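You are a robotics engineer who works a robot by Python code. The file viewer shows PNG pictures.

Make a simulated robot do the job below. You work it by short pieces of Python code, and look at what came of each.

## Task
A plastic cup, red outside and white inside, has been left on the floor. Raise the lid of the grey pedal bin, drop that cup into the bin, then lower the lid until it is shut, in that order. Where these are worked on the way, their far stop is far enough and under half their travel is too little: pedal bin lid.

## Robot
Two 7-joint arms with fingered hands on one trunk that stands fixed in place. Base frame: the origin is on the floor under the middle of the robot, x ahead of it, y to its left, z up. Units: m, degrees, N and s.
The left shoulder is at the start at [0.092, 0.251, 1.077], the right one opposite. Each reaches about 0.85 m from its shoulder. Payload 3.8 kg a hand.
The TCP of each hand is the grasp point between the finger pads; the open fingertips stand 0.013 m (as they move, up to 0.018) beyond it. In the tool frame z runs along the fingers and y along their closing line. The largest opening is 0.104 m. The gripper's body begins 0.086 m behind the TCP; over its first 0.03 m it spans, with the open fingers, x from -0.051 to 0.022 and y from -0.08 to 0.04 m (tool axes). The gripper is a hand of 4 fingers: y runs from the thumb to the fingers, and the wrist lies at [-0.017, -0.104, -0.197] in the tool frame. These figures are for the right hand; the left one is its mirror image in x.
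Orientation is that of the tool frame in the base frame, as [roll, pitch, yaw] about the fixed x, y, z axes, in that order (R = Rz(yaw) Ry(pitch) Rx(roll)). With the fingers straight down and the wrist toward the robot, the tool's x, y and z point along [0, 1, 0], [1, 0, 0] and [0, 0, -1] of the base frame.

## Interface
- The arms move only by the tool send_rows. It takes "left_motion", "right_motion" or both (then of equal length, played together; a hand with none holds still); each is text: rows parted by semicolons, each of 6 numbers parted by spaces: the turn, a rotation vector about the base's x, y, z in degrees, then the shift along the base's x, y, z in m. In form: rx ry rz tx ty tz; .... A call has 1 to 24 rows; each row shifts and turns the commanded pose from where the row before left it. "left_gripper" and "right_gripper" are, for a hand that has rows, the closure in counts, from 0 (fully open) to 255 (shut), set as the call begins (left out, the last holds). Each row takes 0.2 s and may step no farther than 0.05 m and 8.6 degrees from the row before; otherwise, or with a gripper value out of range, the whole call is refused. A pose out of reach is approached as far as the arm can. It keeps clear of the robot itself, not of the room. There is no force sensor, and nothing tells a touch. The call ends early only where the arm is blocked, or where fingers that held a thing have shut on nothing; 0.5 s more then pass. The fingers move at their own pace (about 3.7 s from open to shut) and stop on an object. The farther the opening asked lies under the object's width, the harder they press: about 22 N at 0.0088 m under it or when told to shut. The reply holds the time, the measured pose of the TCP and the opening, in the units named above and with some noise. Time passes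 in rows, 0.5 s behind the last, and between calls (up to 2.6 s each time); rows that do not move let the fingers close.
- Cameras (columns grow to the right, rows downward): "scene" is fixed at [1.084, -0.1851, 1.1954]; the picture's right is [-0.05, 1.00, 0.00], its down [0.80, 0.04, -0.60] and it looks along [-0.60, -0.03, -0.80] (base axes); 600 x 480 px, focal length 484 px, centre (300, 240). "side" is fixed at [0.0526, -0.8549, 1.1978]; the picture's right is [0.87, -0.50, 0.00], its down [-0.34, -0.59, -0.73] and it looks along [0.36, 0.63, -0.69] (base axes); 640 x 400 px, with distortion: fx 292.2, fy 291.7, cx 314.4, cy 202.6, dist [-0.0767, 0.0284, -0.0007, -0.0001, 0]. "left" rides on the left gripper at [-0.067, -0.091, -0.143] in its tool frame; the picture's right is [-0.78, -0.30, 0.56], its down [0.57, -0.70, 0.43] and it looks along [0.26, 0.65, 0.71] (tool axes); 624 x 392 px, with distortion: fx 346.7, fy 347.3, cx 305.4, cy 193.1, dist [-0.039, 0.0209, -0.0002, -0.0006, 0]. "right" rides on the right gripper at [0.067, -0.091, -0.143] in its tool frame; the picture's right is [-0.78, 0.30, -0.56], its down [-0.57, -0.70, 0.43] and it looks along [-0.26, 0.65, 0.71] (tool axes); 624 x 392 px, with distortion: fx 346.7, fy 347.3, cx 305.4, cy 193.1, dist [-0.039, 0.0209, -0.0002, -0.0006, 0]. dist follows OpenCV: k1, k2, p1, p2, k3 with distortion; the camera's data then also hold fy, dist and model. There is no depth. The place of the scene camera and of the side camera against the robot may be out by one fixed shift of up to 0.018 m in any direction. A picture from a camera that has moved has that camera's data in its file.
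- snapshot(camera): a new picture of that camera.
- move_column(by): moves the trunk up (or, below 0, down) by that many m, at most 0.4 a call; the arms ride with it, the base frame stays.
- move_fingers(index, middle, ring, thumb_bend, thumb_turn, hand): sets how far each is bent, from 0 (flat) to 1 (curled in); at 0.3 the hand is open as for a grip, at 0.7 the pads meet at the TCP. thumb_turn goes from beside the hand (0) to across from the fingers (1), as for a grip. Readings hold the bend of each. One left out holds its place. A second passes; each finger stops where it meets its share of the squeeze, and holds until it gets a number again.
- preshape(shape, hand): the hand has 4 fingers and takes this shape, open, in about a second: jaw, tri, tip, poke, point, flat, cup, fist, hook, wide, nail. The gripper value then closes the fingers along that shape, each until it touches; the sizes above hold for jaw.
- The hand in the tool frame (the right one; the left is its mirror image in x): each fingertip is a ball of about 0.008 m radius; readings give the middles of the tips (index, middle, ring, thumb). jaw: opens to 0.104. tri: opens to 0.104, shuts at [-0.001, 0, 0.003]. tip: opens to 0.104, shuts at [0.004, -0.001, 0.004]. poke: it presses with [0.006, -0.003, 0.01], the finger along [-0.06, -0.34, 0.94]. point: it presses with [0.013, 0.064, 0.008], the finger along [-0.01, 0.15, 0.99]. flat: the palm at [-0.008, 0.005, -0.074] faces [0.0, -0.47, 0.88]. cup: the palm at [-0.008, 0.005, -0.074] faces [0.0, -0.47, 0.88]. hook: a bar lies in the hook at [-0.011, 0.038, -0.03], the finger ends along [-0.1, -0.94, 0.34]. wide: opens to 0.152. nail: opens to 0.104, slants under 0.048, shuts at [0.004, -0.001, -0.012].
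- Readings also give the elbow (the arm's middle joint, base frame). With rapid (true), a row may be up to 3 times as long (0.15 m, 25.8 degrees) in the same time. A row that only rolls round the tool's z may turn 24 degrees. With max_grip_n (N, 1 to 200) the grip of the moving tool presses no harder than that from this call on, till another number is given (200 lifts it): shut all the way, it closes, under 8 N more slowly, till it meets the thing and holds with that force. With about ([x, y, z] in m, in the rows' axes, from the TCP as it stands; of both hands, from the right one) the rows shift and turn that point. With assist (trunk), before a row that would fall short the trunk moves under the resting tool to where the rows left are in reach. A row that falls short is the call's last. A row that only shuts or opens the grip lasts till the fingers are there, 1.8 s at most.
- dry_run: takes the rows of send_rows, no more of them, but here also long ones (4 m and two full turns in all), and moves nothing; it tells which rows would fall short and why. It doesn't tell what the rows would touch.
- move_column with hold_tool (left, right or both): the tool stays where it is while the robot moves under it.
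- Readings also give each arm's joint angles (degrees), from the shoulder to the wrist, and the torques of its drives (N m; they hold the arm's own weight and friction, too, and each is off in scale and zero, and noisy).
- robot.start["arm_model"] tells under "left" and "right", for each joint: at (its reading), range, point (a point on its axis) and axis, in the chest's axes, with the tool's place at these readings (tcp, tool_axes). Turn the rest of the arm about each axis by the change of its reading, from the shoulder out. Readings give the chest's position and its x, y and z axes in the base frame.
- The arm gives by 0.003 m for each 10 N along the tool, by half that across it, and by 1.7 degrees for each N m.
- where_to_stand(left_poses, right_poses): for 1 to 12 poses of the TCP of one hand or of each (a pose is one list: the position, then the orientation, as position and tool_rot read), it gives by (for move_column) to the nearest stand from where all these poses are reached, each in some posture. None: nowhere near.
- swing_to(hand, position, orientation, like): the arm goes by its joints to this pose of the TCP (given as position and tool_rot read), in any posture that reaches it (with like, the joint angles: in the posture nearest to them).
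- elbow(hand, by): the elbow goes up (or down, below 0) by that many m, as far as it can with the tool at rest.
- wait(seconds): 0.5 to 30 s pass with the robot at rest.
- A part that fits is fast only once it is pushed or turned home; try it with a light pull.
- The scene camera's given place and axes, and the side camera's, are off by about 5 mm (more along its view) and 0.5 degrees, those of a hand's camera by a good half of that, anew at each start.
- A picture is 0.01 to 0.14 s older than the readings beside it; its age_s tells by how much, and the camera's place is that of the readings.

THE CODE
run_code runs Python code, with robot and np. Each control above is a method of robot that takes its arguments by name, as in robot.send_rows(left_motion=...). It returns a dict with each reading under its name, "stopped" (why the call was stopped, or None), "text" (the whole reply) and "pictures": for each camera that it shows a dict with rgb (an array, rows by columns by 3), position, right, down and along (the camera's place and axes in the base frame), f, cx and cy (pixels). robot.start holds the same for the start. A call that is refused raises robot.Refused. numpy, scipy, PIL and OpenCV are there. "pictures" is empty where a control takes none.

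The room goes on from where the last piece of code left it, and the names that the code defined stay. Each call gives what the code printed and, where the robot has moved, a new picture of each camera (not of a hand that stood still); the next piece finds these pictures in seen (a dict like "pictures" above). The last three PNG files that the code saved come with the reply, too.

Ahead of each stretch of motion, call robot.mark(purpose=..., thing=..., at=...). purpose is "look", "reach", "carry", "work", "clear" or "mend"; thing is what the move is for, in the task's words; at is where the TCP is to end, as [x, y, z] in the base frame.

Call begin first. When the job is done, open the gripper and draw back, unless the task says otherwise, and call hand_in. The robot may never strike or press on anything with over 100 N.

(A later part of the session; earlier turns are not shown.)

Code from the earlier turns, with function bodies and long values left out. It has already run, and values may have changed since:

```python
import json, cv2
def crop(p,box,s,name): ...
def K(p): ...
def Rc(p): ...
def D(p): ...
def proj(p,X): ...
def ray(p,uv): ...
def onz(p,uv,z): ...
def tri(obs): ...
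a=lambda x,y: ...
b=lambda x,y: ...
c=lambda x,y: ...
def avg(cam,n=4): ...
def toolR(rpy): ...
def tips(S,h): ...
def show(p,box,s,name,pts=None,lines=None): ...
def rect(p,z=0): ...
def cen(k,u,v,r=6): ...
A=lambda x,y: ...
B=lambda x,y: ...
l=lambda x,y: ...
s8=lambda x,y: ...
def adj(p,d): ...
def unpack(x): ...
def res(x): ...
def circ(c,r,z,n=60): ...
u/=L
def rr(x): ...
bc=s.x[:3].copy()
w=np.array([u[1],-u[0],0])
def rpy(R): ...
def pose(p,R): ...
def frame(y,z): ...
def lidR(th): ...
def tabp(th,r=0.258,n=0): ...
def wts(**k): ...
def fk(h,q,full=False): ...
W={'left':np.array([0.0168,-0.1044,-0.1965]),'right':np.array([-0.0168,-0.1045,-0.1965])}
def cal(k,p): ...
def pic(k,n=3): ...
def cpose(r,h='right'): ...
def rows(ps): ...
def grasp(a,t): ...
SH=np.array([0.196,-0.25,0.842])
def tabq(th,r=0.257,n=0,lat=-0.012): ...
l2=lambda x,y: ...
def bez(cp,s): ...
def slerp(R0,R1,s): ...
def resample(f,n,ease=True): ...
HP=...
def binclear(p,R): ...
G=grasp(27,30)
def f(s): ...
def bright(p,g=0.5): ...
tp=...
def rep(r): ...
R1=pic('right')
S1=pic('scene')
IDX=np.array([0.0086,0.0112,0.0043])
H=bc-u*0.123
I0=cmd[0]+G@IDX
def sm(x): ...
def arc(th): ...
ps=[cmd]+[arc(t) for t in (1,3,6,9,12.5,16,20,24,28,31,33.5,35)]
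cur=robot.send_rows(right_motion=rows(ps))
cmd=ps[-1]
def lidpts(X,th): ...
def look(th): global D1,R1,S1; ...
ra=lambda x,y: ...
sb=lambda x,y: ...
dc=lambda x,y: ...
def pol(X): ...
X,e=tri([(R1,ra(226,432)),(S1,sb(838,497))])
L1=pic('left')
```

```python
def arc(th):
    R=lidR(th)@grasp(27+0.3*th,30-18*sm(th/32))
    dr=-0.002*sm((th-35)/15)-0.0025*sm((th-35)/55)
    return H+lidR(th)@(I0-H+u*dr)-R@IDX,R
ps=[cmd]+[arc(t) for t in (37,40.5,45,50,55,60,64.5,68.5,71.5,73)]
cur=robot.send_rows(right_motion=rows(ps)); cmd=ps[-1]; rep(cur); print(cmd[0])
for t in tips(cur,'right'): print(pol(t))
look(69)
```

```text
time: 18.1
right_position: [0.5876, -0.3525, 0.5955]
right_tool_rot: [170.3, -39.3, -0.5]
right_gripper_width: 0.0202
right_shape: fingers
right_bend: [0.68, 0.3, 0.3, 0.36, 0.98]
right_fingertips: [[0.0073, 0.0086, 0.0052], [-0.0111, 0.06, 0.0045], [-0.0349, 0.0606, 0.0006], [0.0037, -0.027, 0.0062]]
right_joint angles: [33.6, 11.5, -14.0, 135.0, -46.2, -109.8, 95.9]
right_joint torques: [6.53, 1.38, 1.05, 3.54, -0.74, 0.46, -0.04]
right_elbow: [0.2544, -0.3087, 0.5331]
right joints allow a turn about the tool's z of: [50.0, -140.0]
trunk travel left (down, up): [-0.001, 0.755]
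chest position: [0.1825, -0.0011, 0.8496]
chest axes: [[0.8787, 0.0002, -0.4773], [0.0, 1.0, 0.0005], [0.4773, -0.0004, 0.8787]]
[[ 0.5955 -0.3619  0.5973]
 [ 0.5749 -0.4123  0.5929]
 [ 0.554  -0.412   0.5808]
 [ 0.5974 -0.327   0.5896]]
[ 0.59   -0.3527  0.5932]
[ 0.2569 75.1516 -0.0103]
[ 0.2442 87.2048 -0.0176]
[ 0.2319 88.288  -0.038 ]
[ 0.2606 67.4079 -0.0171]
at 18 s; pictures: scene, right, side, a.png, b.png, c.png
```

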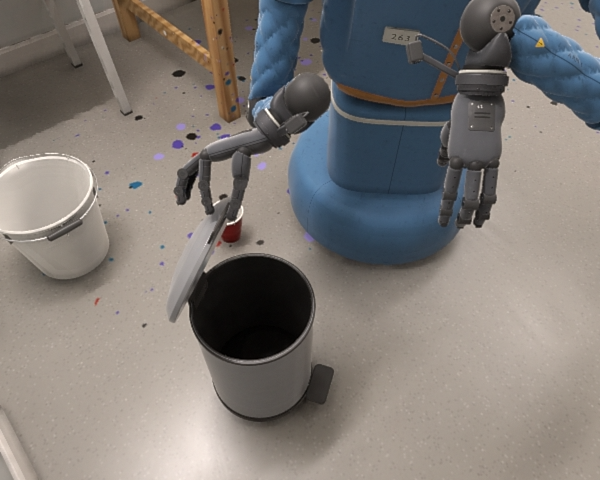

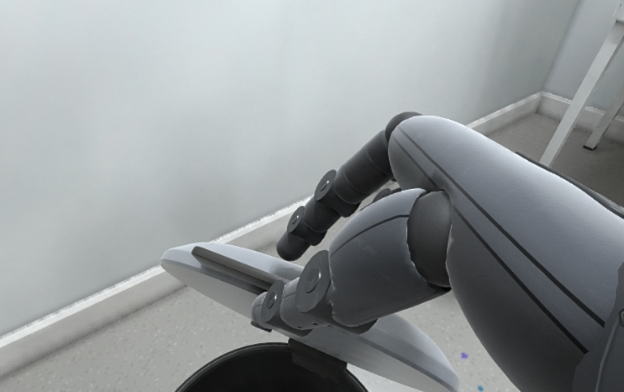

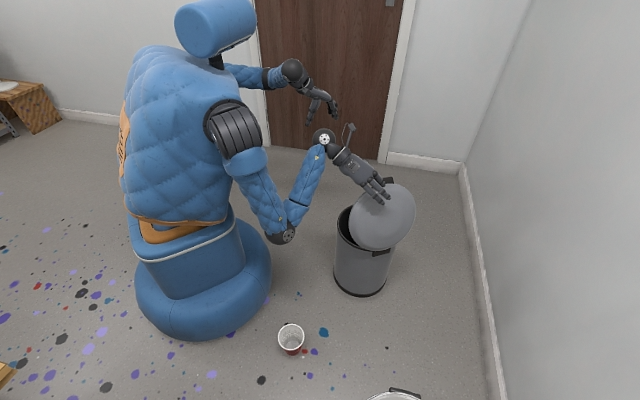

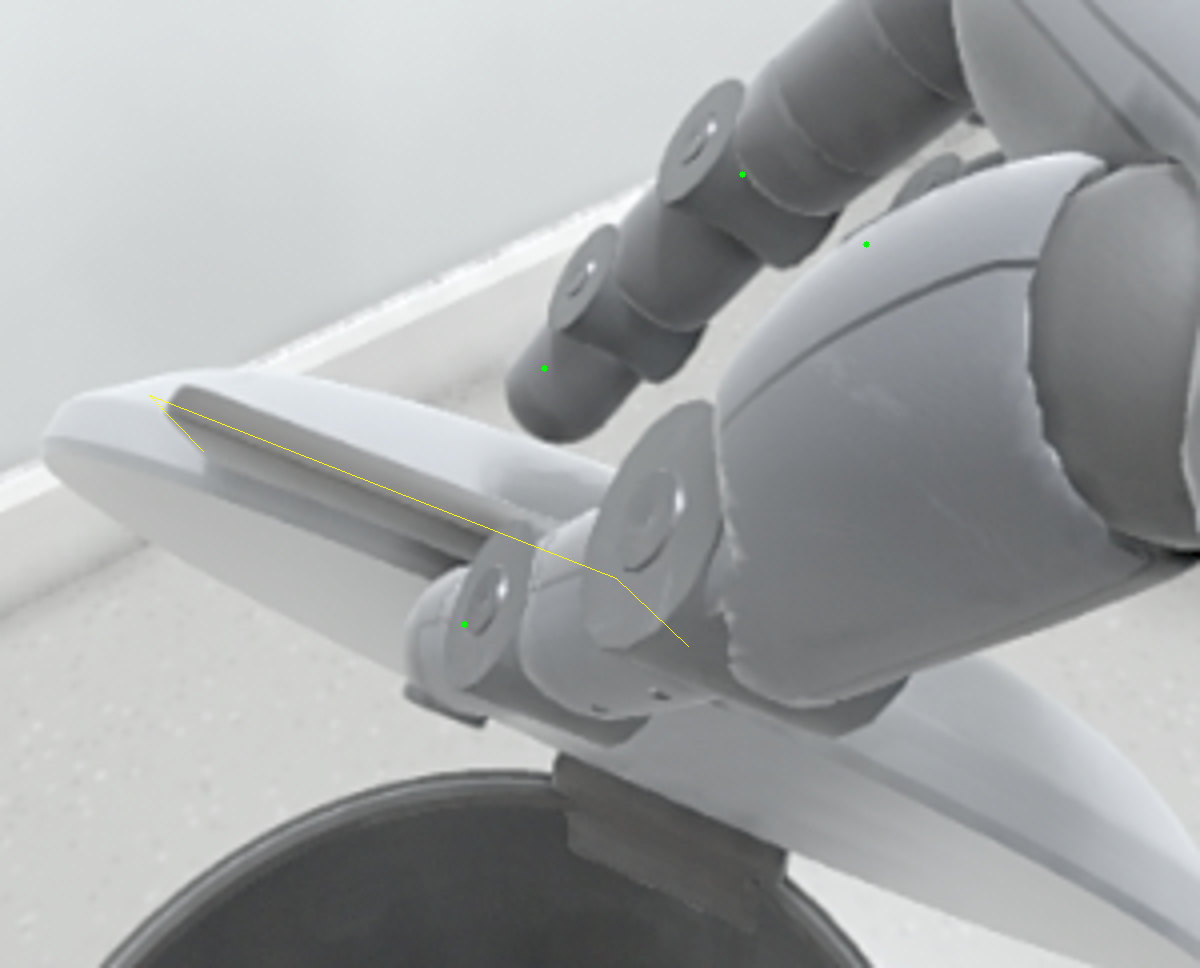

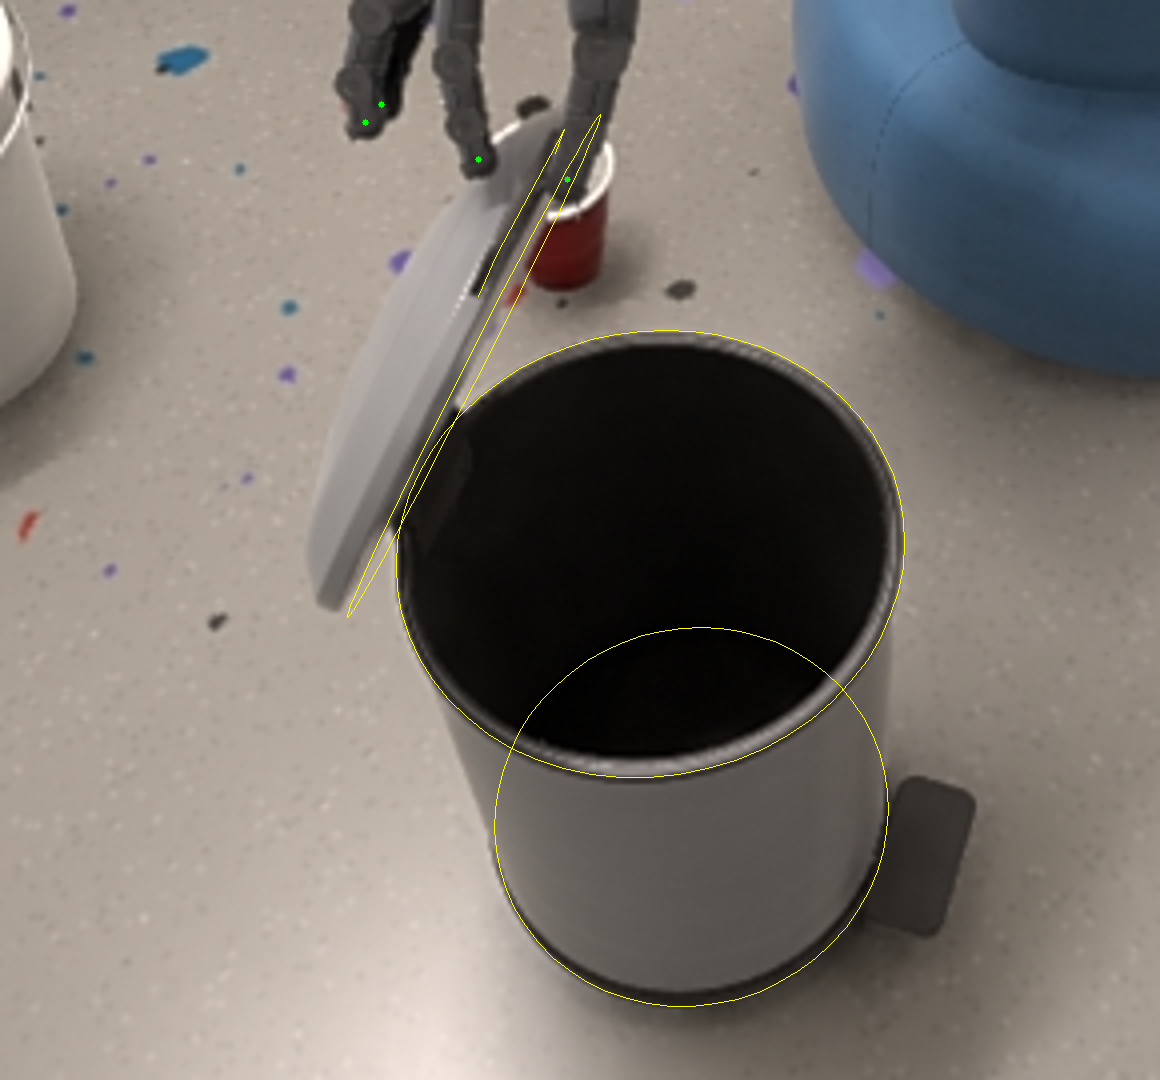

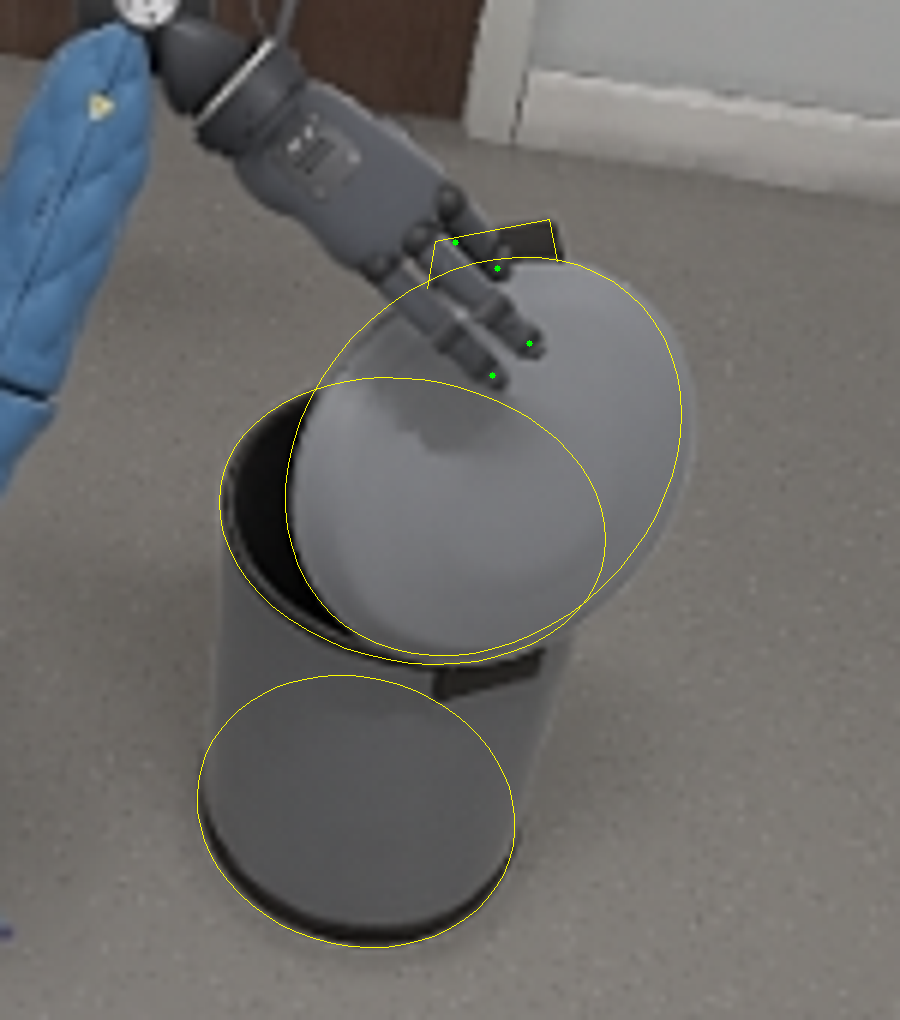

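```python
Sref=S1['rgb'].astype(np.float32).mean(2)
def shift(img,ref=None,box=(235,300,325,372)):
    ref=Sref if ref is None else ref
    g_=img.astype(np.float32).mean(2); x0,y0,x1,y1=box
    M=np.array([[1,0,x0],[0,1,y0]],np.float32)
    cc,M=cv2.findTransformECC(ref[y0:y1,x0:x1],g_,M,cv2.MOTION_TRANSLATION,(3,100,1e-5))
    return M[:,2]-[x0,y0]
def arc(th):
    R=lidR(th)@grasp(27+0.3*th,30-18*sm(th/32))
    dr=-0.002*sm((th-35)/15)-0.0025*sm((th-35)/55)-0.002*sm((th-73)/10)
    return H+lidR(th)@(I0-H+u*dr)-R@IDX,R
th=73
for nxt in (80,85,90,95):
    ps=[cmd]+[arc(th+(nxt-th)*s) for s in (.35,.7,1)]
    cur=robot.send_rows(right_motion=rows(ps)); cmd=ps[-1]; th=nxt
    sft=shift(robot.snapshot(camera='scene')['pictures']['scene']['rgb'])
    print(th,cur['stopped'],cur['right_fingertips'][3],cur['right_gripper_width'],pol(tips(cur,'right')[3]),sft,cur['right_joint torques'],cur['right_joint angles'])
    if cur['stopped'] or np.linalg.norm(sft)>0.5 or cur['right_fingertips'][3][1]<-0.0305: break
look(th-4)
```

```text
80 None [0.0029, -0.0292, 0.0073] 0.0224 [ 0.2567 73.2674 -0.0155] [-0.0095 -0.047 ] [5.81, 3.42, 0.85, 3.77, -0.61, 0.46, -0.04] [33.7, 11.9, -3.7, 137.9, -35.1, -110.7, 93.5]
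85 None [0.004, -0.0294, 0.0076] 0.0233 [ 0.2558 78.4861 -0.0136] [-0.086  -0.1166] [5.92, 3.07, 0.81, 3.56, -0.46, 0.53, -0.01] [34.3, 11.7, 4.6, 138.9, -27.3, -111.8, 90.9]
90 None [0.004, -0.0294, 0.0076] 0.0235 [ 0.2547 83.5638 -0.0133] [-0.1219 -0.1104] [6.23, 4.02, 0.8, 3.32, -0.41, 0.55, -0.02] [35.2, 12.2, 13.0, 138.7, -18.1, -113.3, 88.9]
95 None [0.004, -0.0294, 0.0076] 0.0235 [ 0.2562 88.2169 -0.0138] [-0.0926  0.0181] [6.14, 5.06, 0.34, 3.35, -0.31, 0.46, -0.05] [36.3, 11.9, 21.6, 137.6, -10.0, -114.2, 86.3]
at 23 s; pictures: scene, right, side, a.png, b.png, c.png
```

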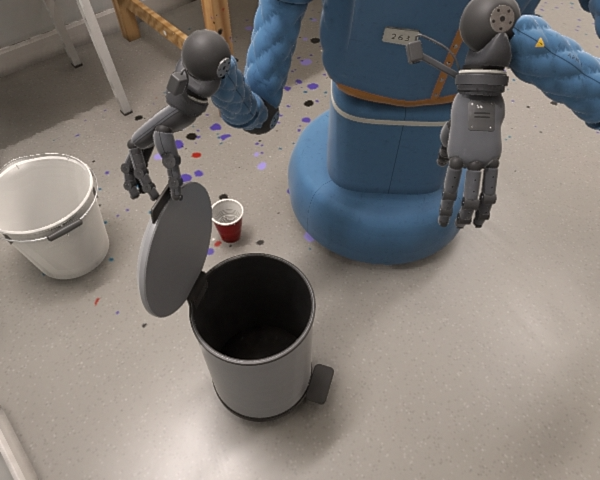

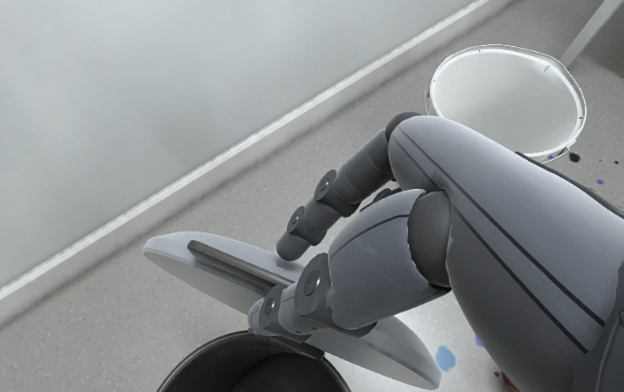

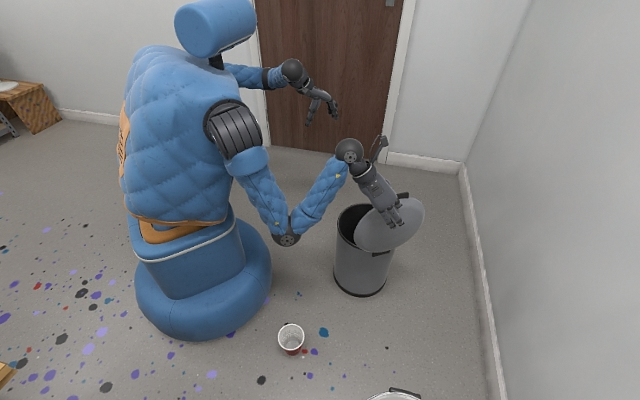

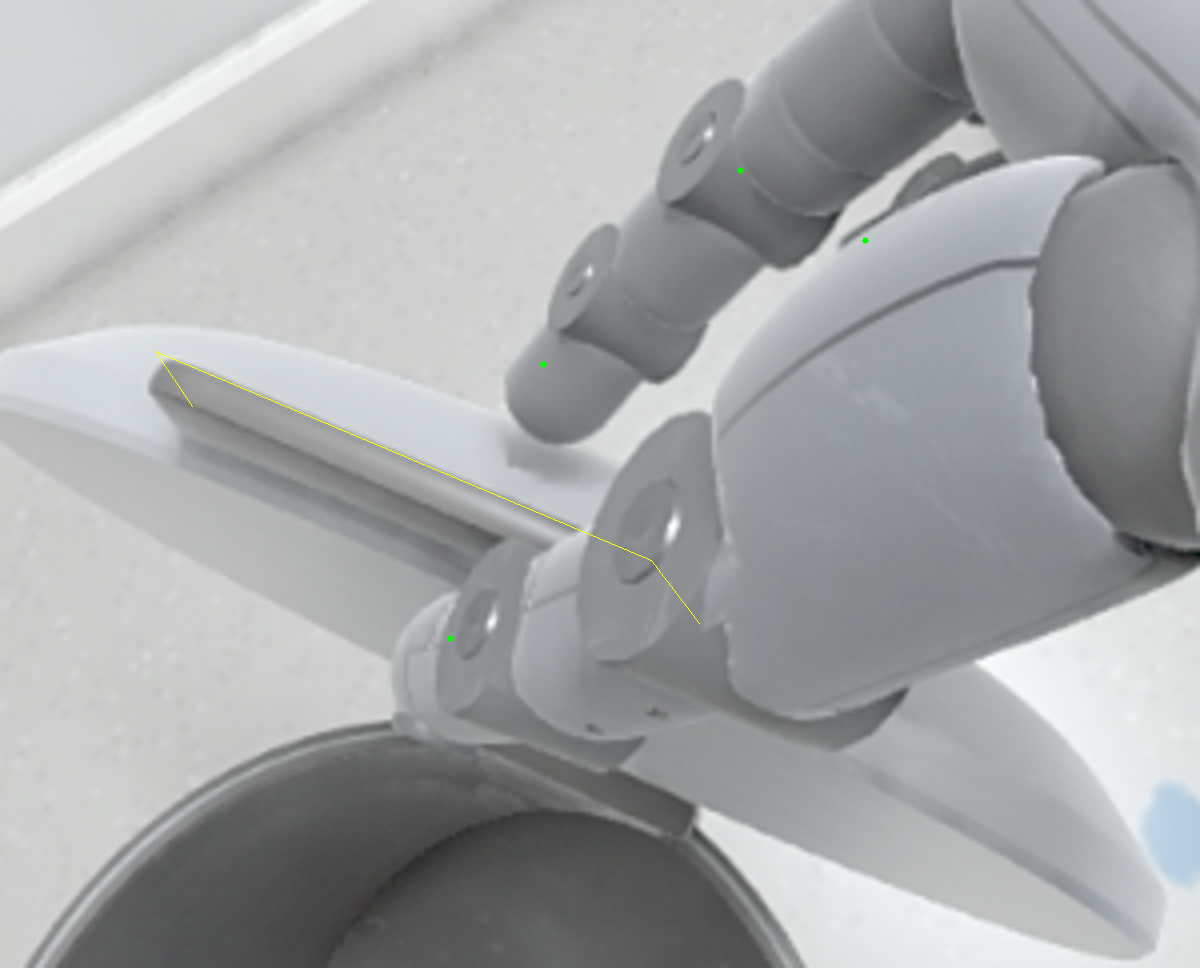

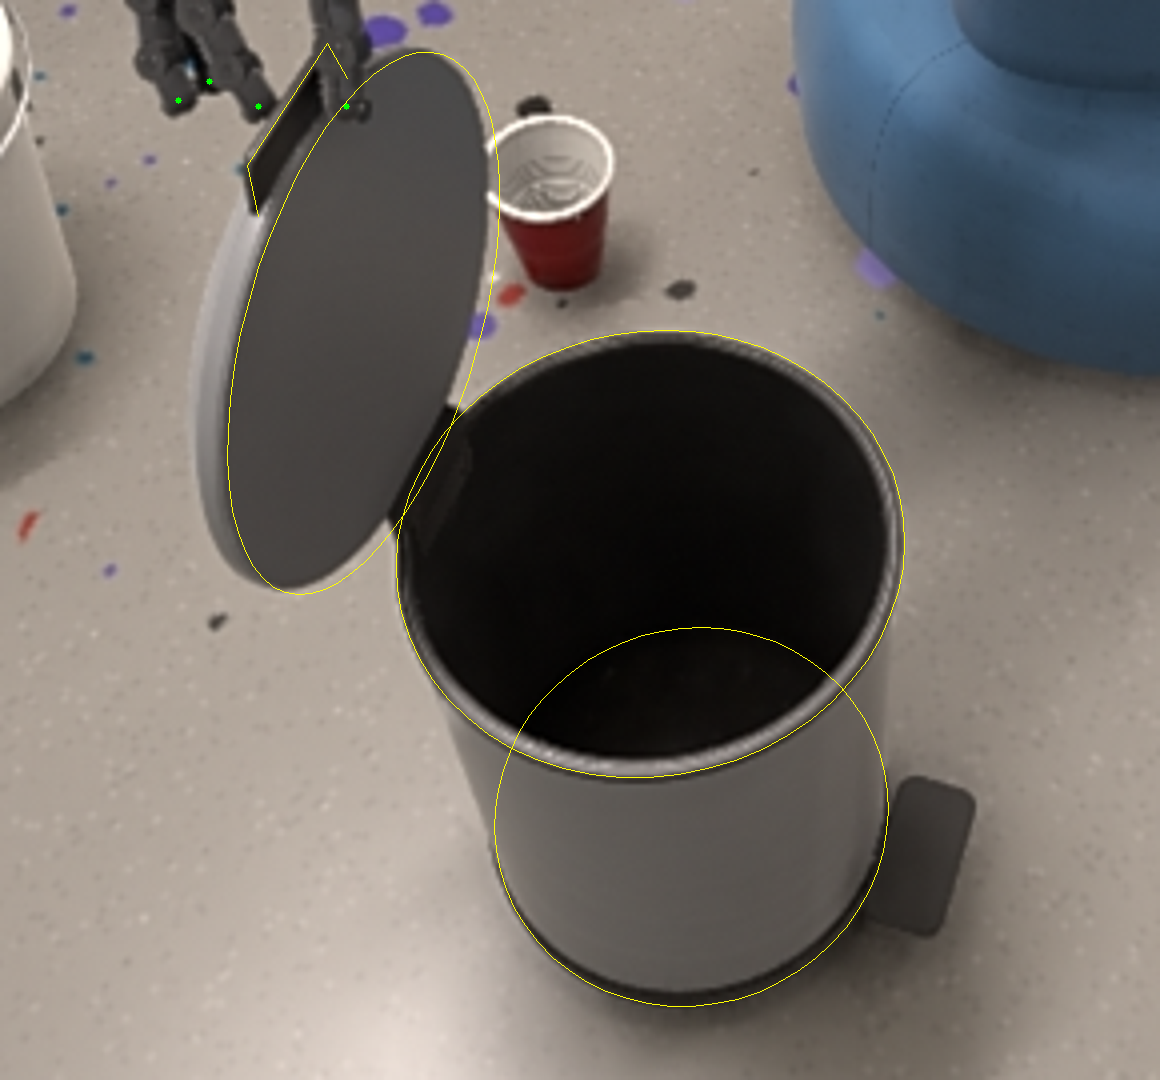

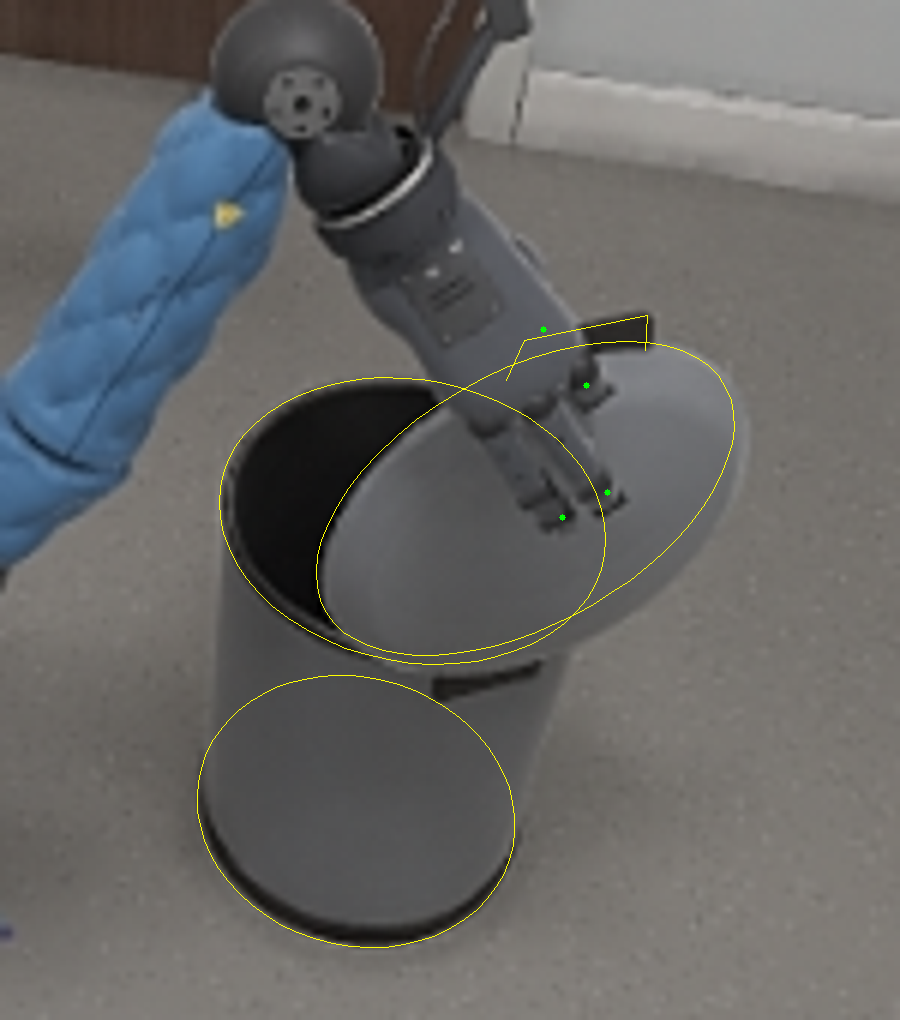

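```python
def arc(th):
    R=lidR(th)@grasp(27+0.3*min(th,95),30-18*sm(th/32))
    dr=-0.002*sm((th-35)/15)-0.0025*sm((th-35)/55)-0.002*sm((th-73)/10)+0.001*sm((th-95)/10)
    return H+lidR(th)@(I0-H+u*dr)-R@IDX,R
for nxt in (100,104,108,112):
    ps=[cmd]+[arc(th+(nxt-th)*s) for s in (.35,.7,1)]
    cur=robot.send_rows(right_motion=rows(ps)); cmd=ps[-1]; th=nxt
    sft=shift(robot.snapshot(camera='scene')['pictures']['scene']['rgb'])
    print(th,cur['stopped'],cur['right_fingertips'][3],cur['right_gripper_width'],pol(tips(cur,'right')[3]),sft,cur['right_joint torques'],cur['right_joint angles'])
    if cur['stopped'] or np.linalg.norm(sft)>0.5 or cur['right_fingertips'][3][1]<-0.032: break
look(th-5)
```

```text
100 None [0.0044, -0.033, 0.0072] 0.0259 [ 0.2581 92.1626 -0.0145] [-0.0735  0.0112] [5.1, 6.41, 1.0, 3.34, -0.63, 0.56, 0.07] [37.4, 11.9, 29.4, 135.6, -2.8, -114.3, 84.0]
at 24 s; pictures: scene, right, side, a.png, b.png, c.png
```

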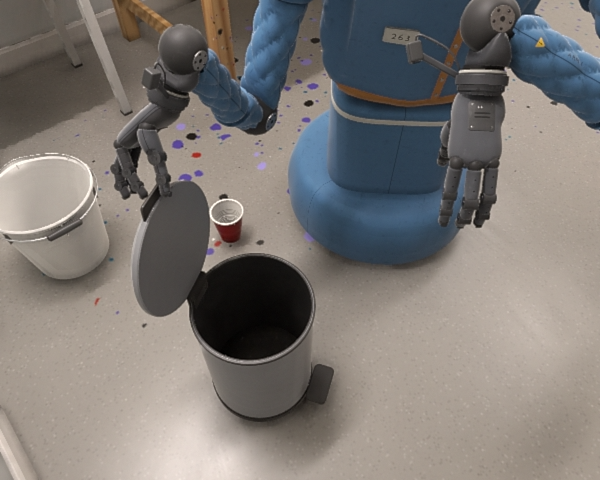

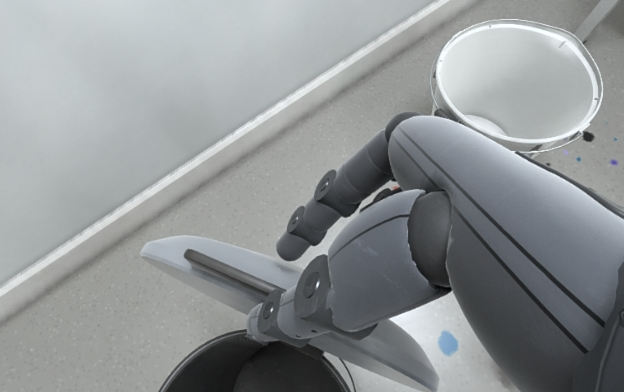

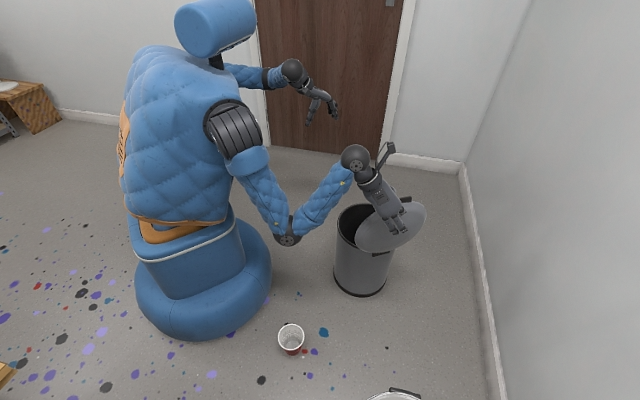

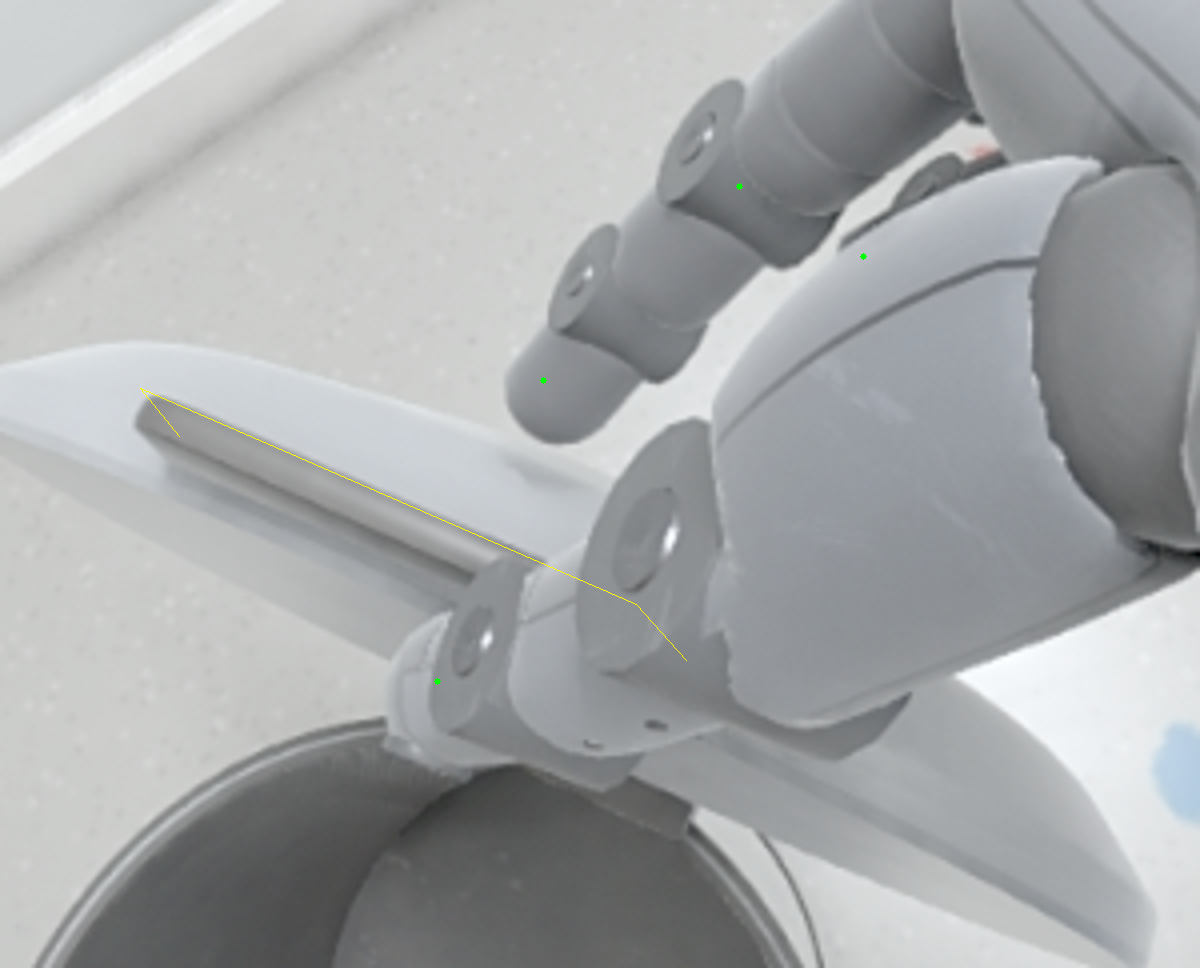

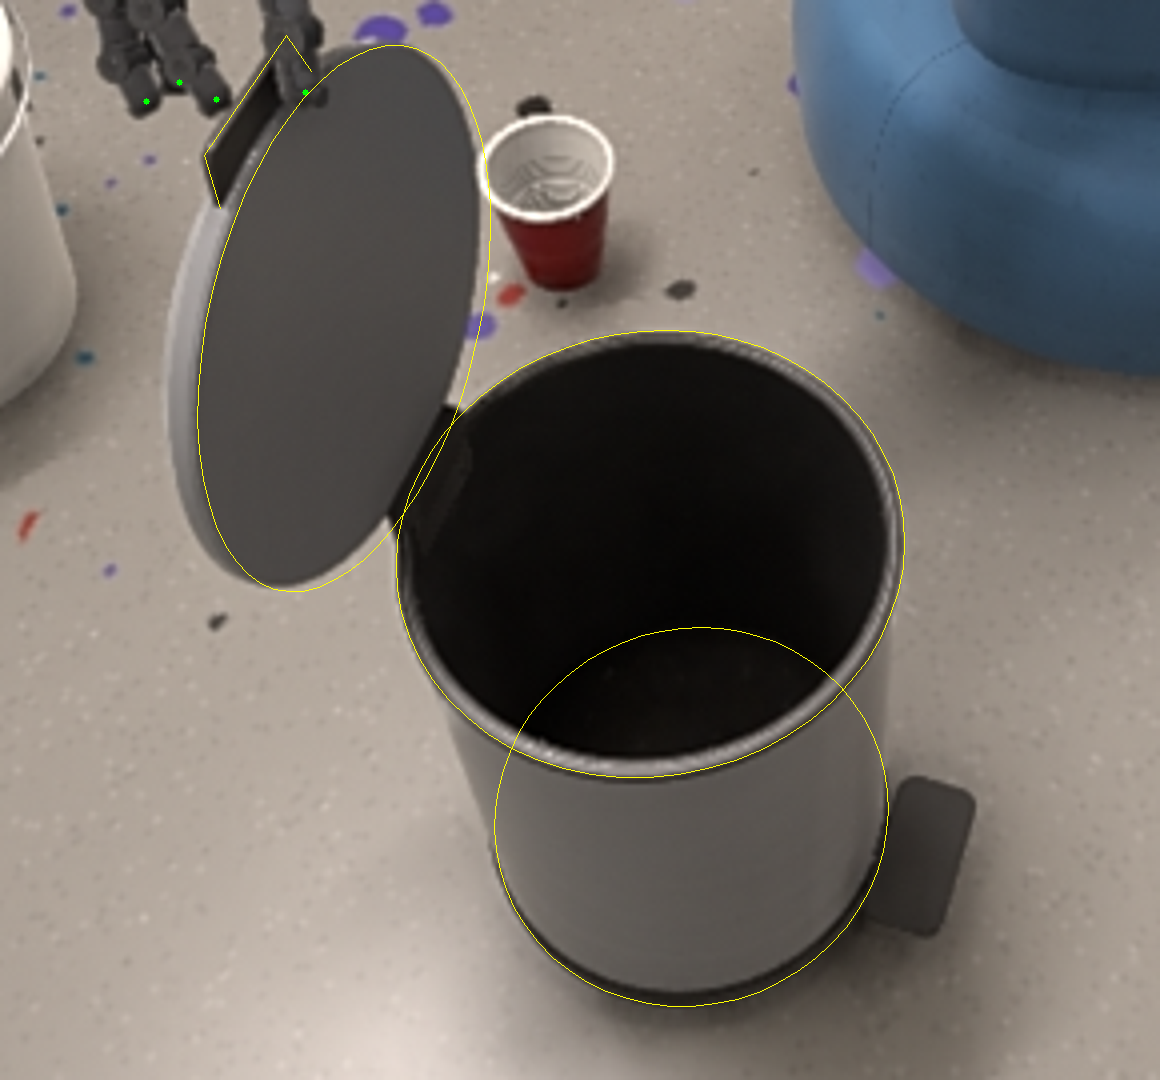

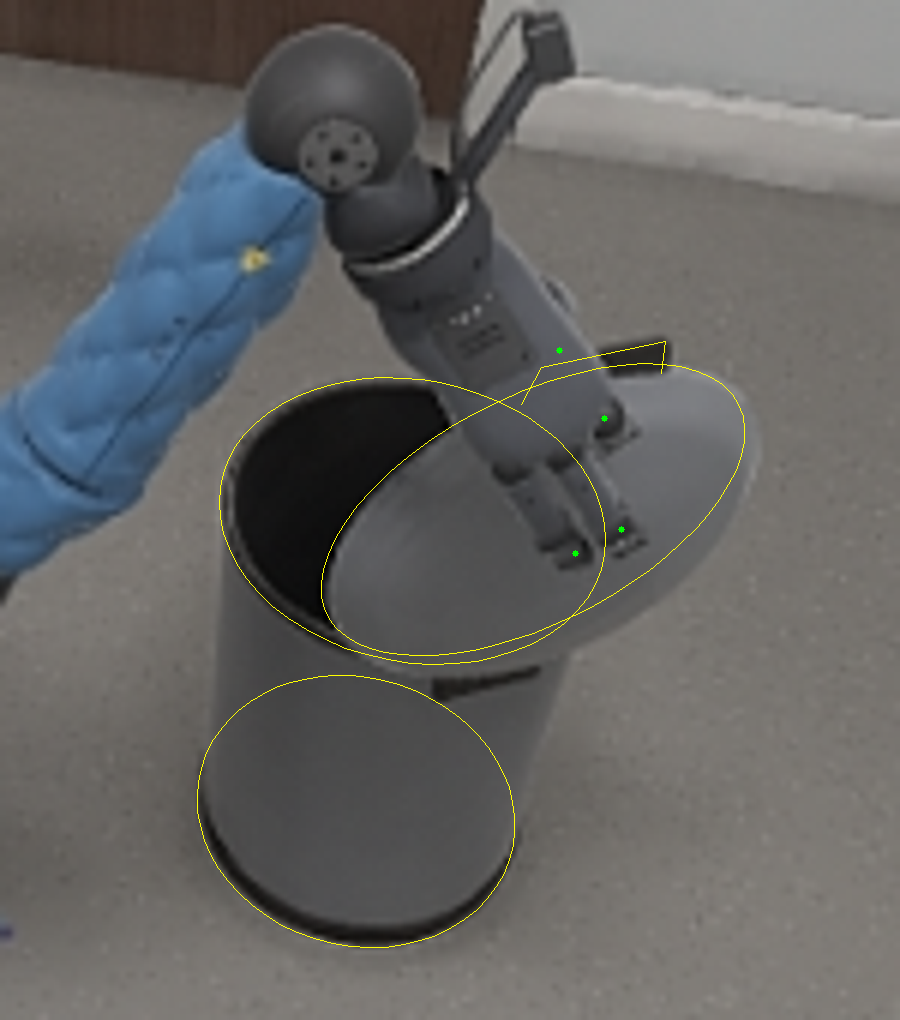

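```python
Sprev=S1['rgb'].astype(np.float32).mean(2)
nxt=102
ps=[cmd]+[arc(th+(nxt-th)*s) for s in (.5,1)]
cur=robot.send_rows(right_motion=rows(ps)); cmd=ps[-1]; th=nxt
S1=pic('scene')
print(th,cur['stopped'],cur['right_fingertips'][3],cur['right_gripper_width'],pol(tips(cur,'right')[3]),cur['right_joint torques'],cur['right_joint angles'])
print('bin',shift(S1['rgb']),'lid',shift(S1['rgb'],Sprev,(125,215,160,300)))
```

```text
102 None [0.0039, -0.0351, 0.0062] 0.0285 [ 0.2603 93.7523 -0.0144] [5.5, 7.97, 2.38, 2.87, -0.92, 0.42, 0.0] [37.5, 11.6, 32.1, 135.0, -0.6, -113.9, 83.5]
bin [-0.3584 -2.5497] lid [-0.3462 -0.2442]
at 25 s; pictures: scene, right, side
```

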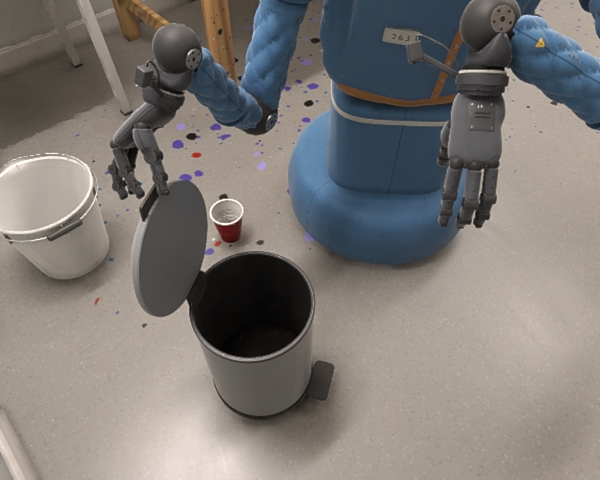

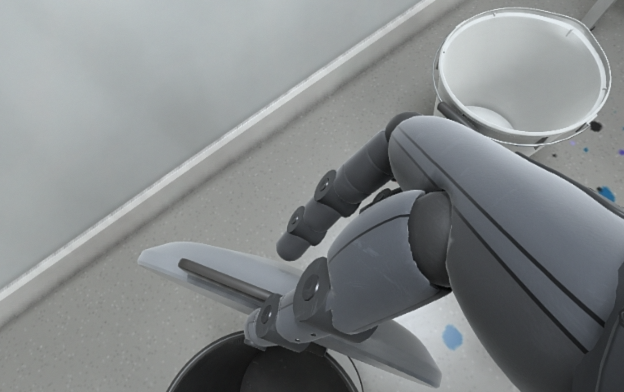

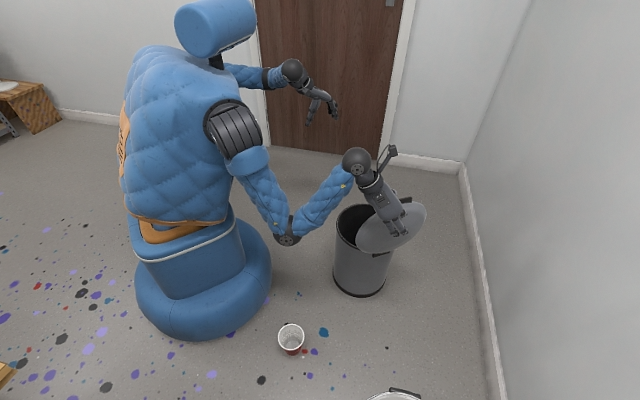

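```python
robot.mark(purpose='clear',thing='pedal bin lid',at=[float(v) for v in cmd[0]])
cur=robot.preshape(shape='wide',hand='right'); rep(cur)
look(94)
print('bin',shift(S1['rgb']),'lid',shift(S1['rgb'],Sprev,(125,215,160,300)))
```

```text
time: 26.0
right_position: [0.559, -0.4756, 0.5976]
right_tool_rot: [-153.5, -33.7, -22.9]
right_gripper_width: 0.1494
right_shape: wide
right_bend: [0.15, 0.17, 0.16, 0.0, 0.96]
right_fingertips: [[0.0147, 0.0802, -0.013], [-0.0112, 0.081, -0.0117], [-0.0371, 0.0787, -0.0136], [0.0001, -0.0832, -0.013]]
right_joint angles: [37.5, 11.7, 32.4, 134.8, -0.4, -113.8, 83.4]
right_joint torques: [5.54, 5.57, 0.29, 3.54, -0.15, 0.54, -0.04]
right_elbow: [0.2678, -0.3289, 0.5378]
trunk travel left (down, up): [-0.001, 0.755]
chest position: [0.1827, -0.0006, 0.8504]
chest axes: [[0.8789, 0.0002, -0.477], [0.0002, 1.0, 0.0009], [0.477, -0.0009, 0.8789]]
[[ 0.5524 -0.557   0.5857]
 [ 0.5333 -0.5491  0.57  ]
 [ 0.5125 -0.539   0.5579]
 [ 0.5609 -0.4019  0.6382]]
bin [ 0.4343 -2.0703] lid [0.8847 0.5406]
at 26 s; pictures: scene, right, side, a.png, b.png, c.png
```

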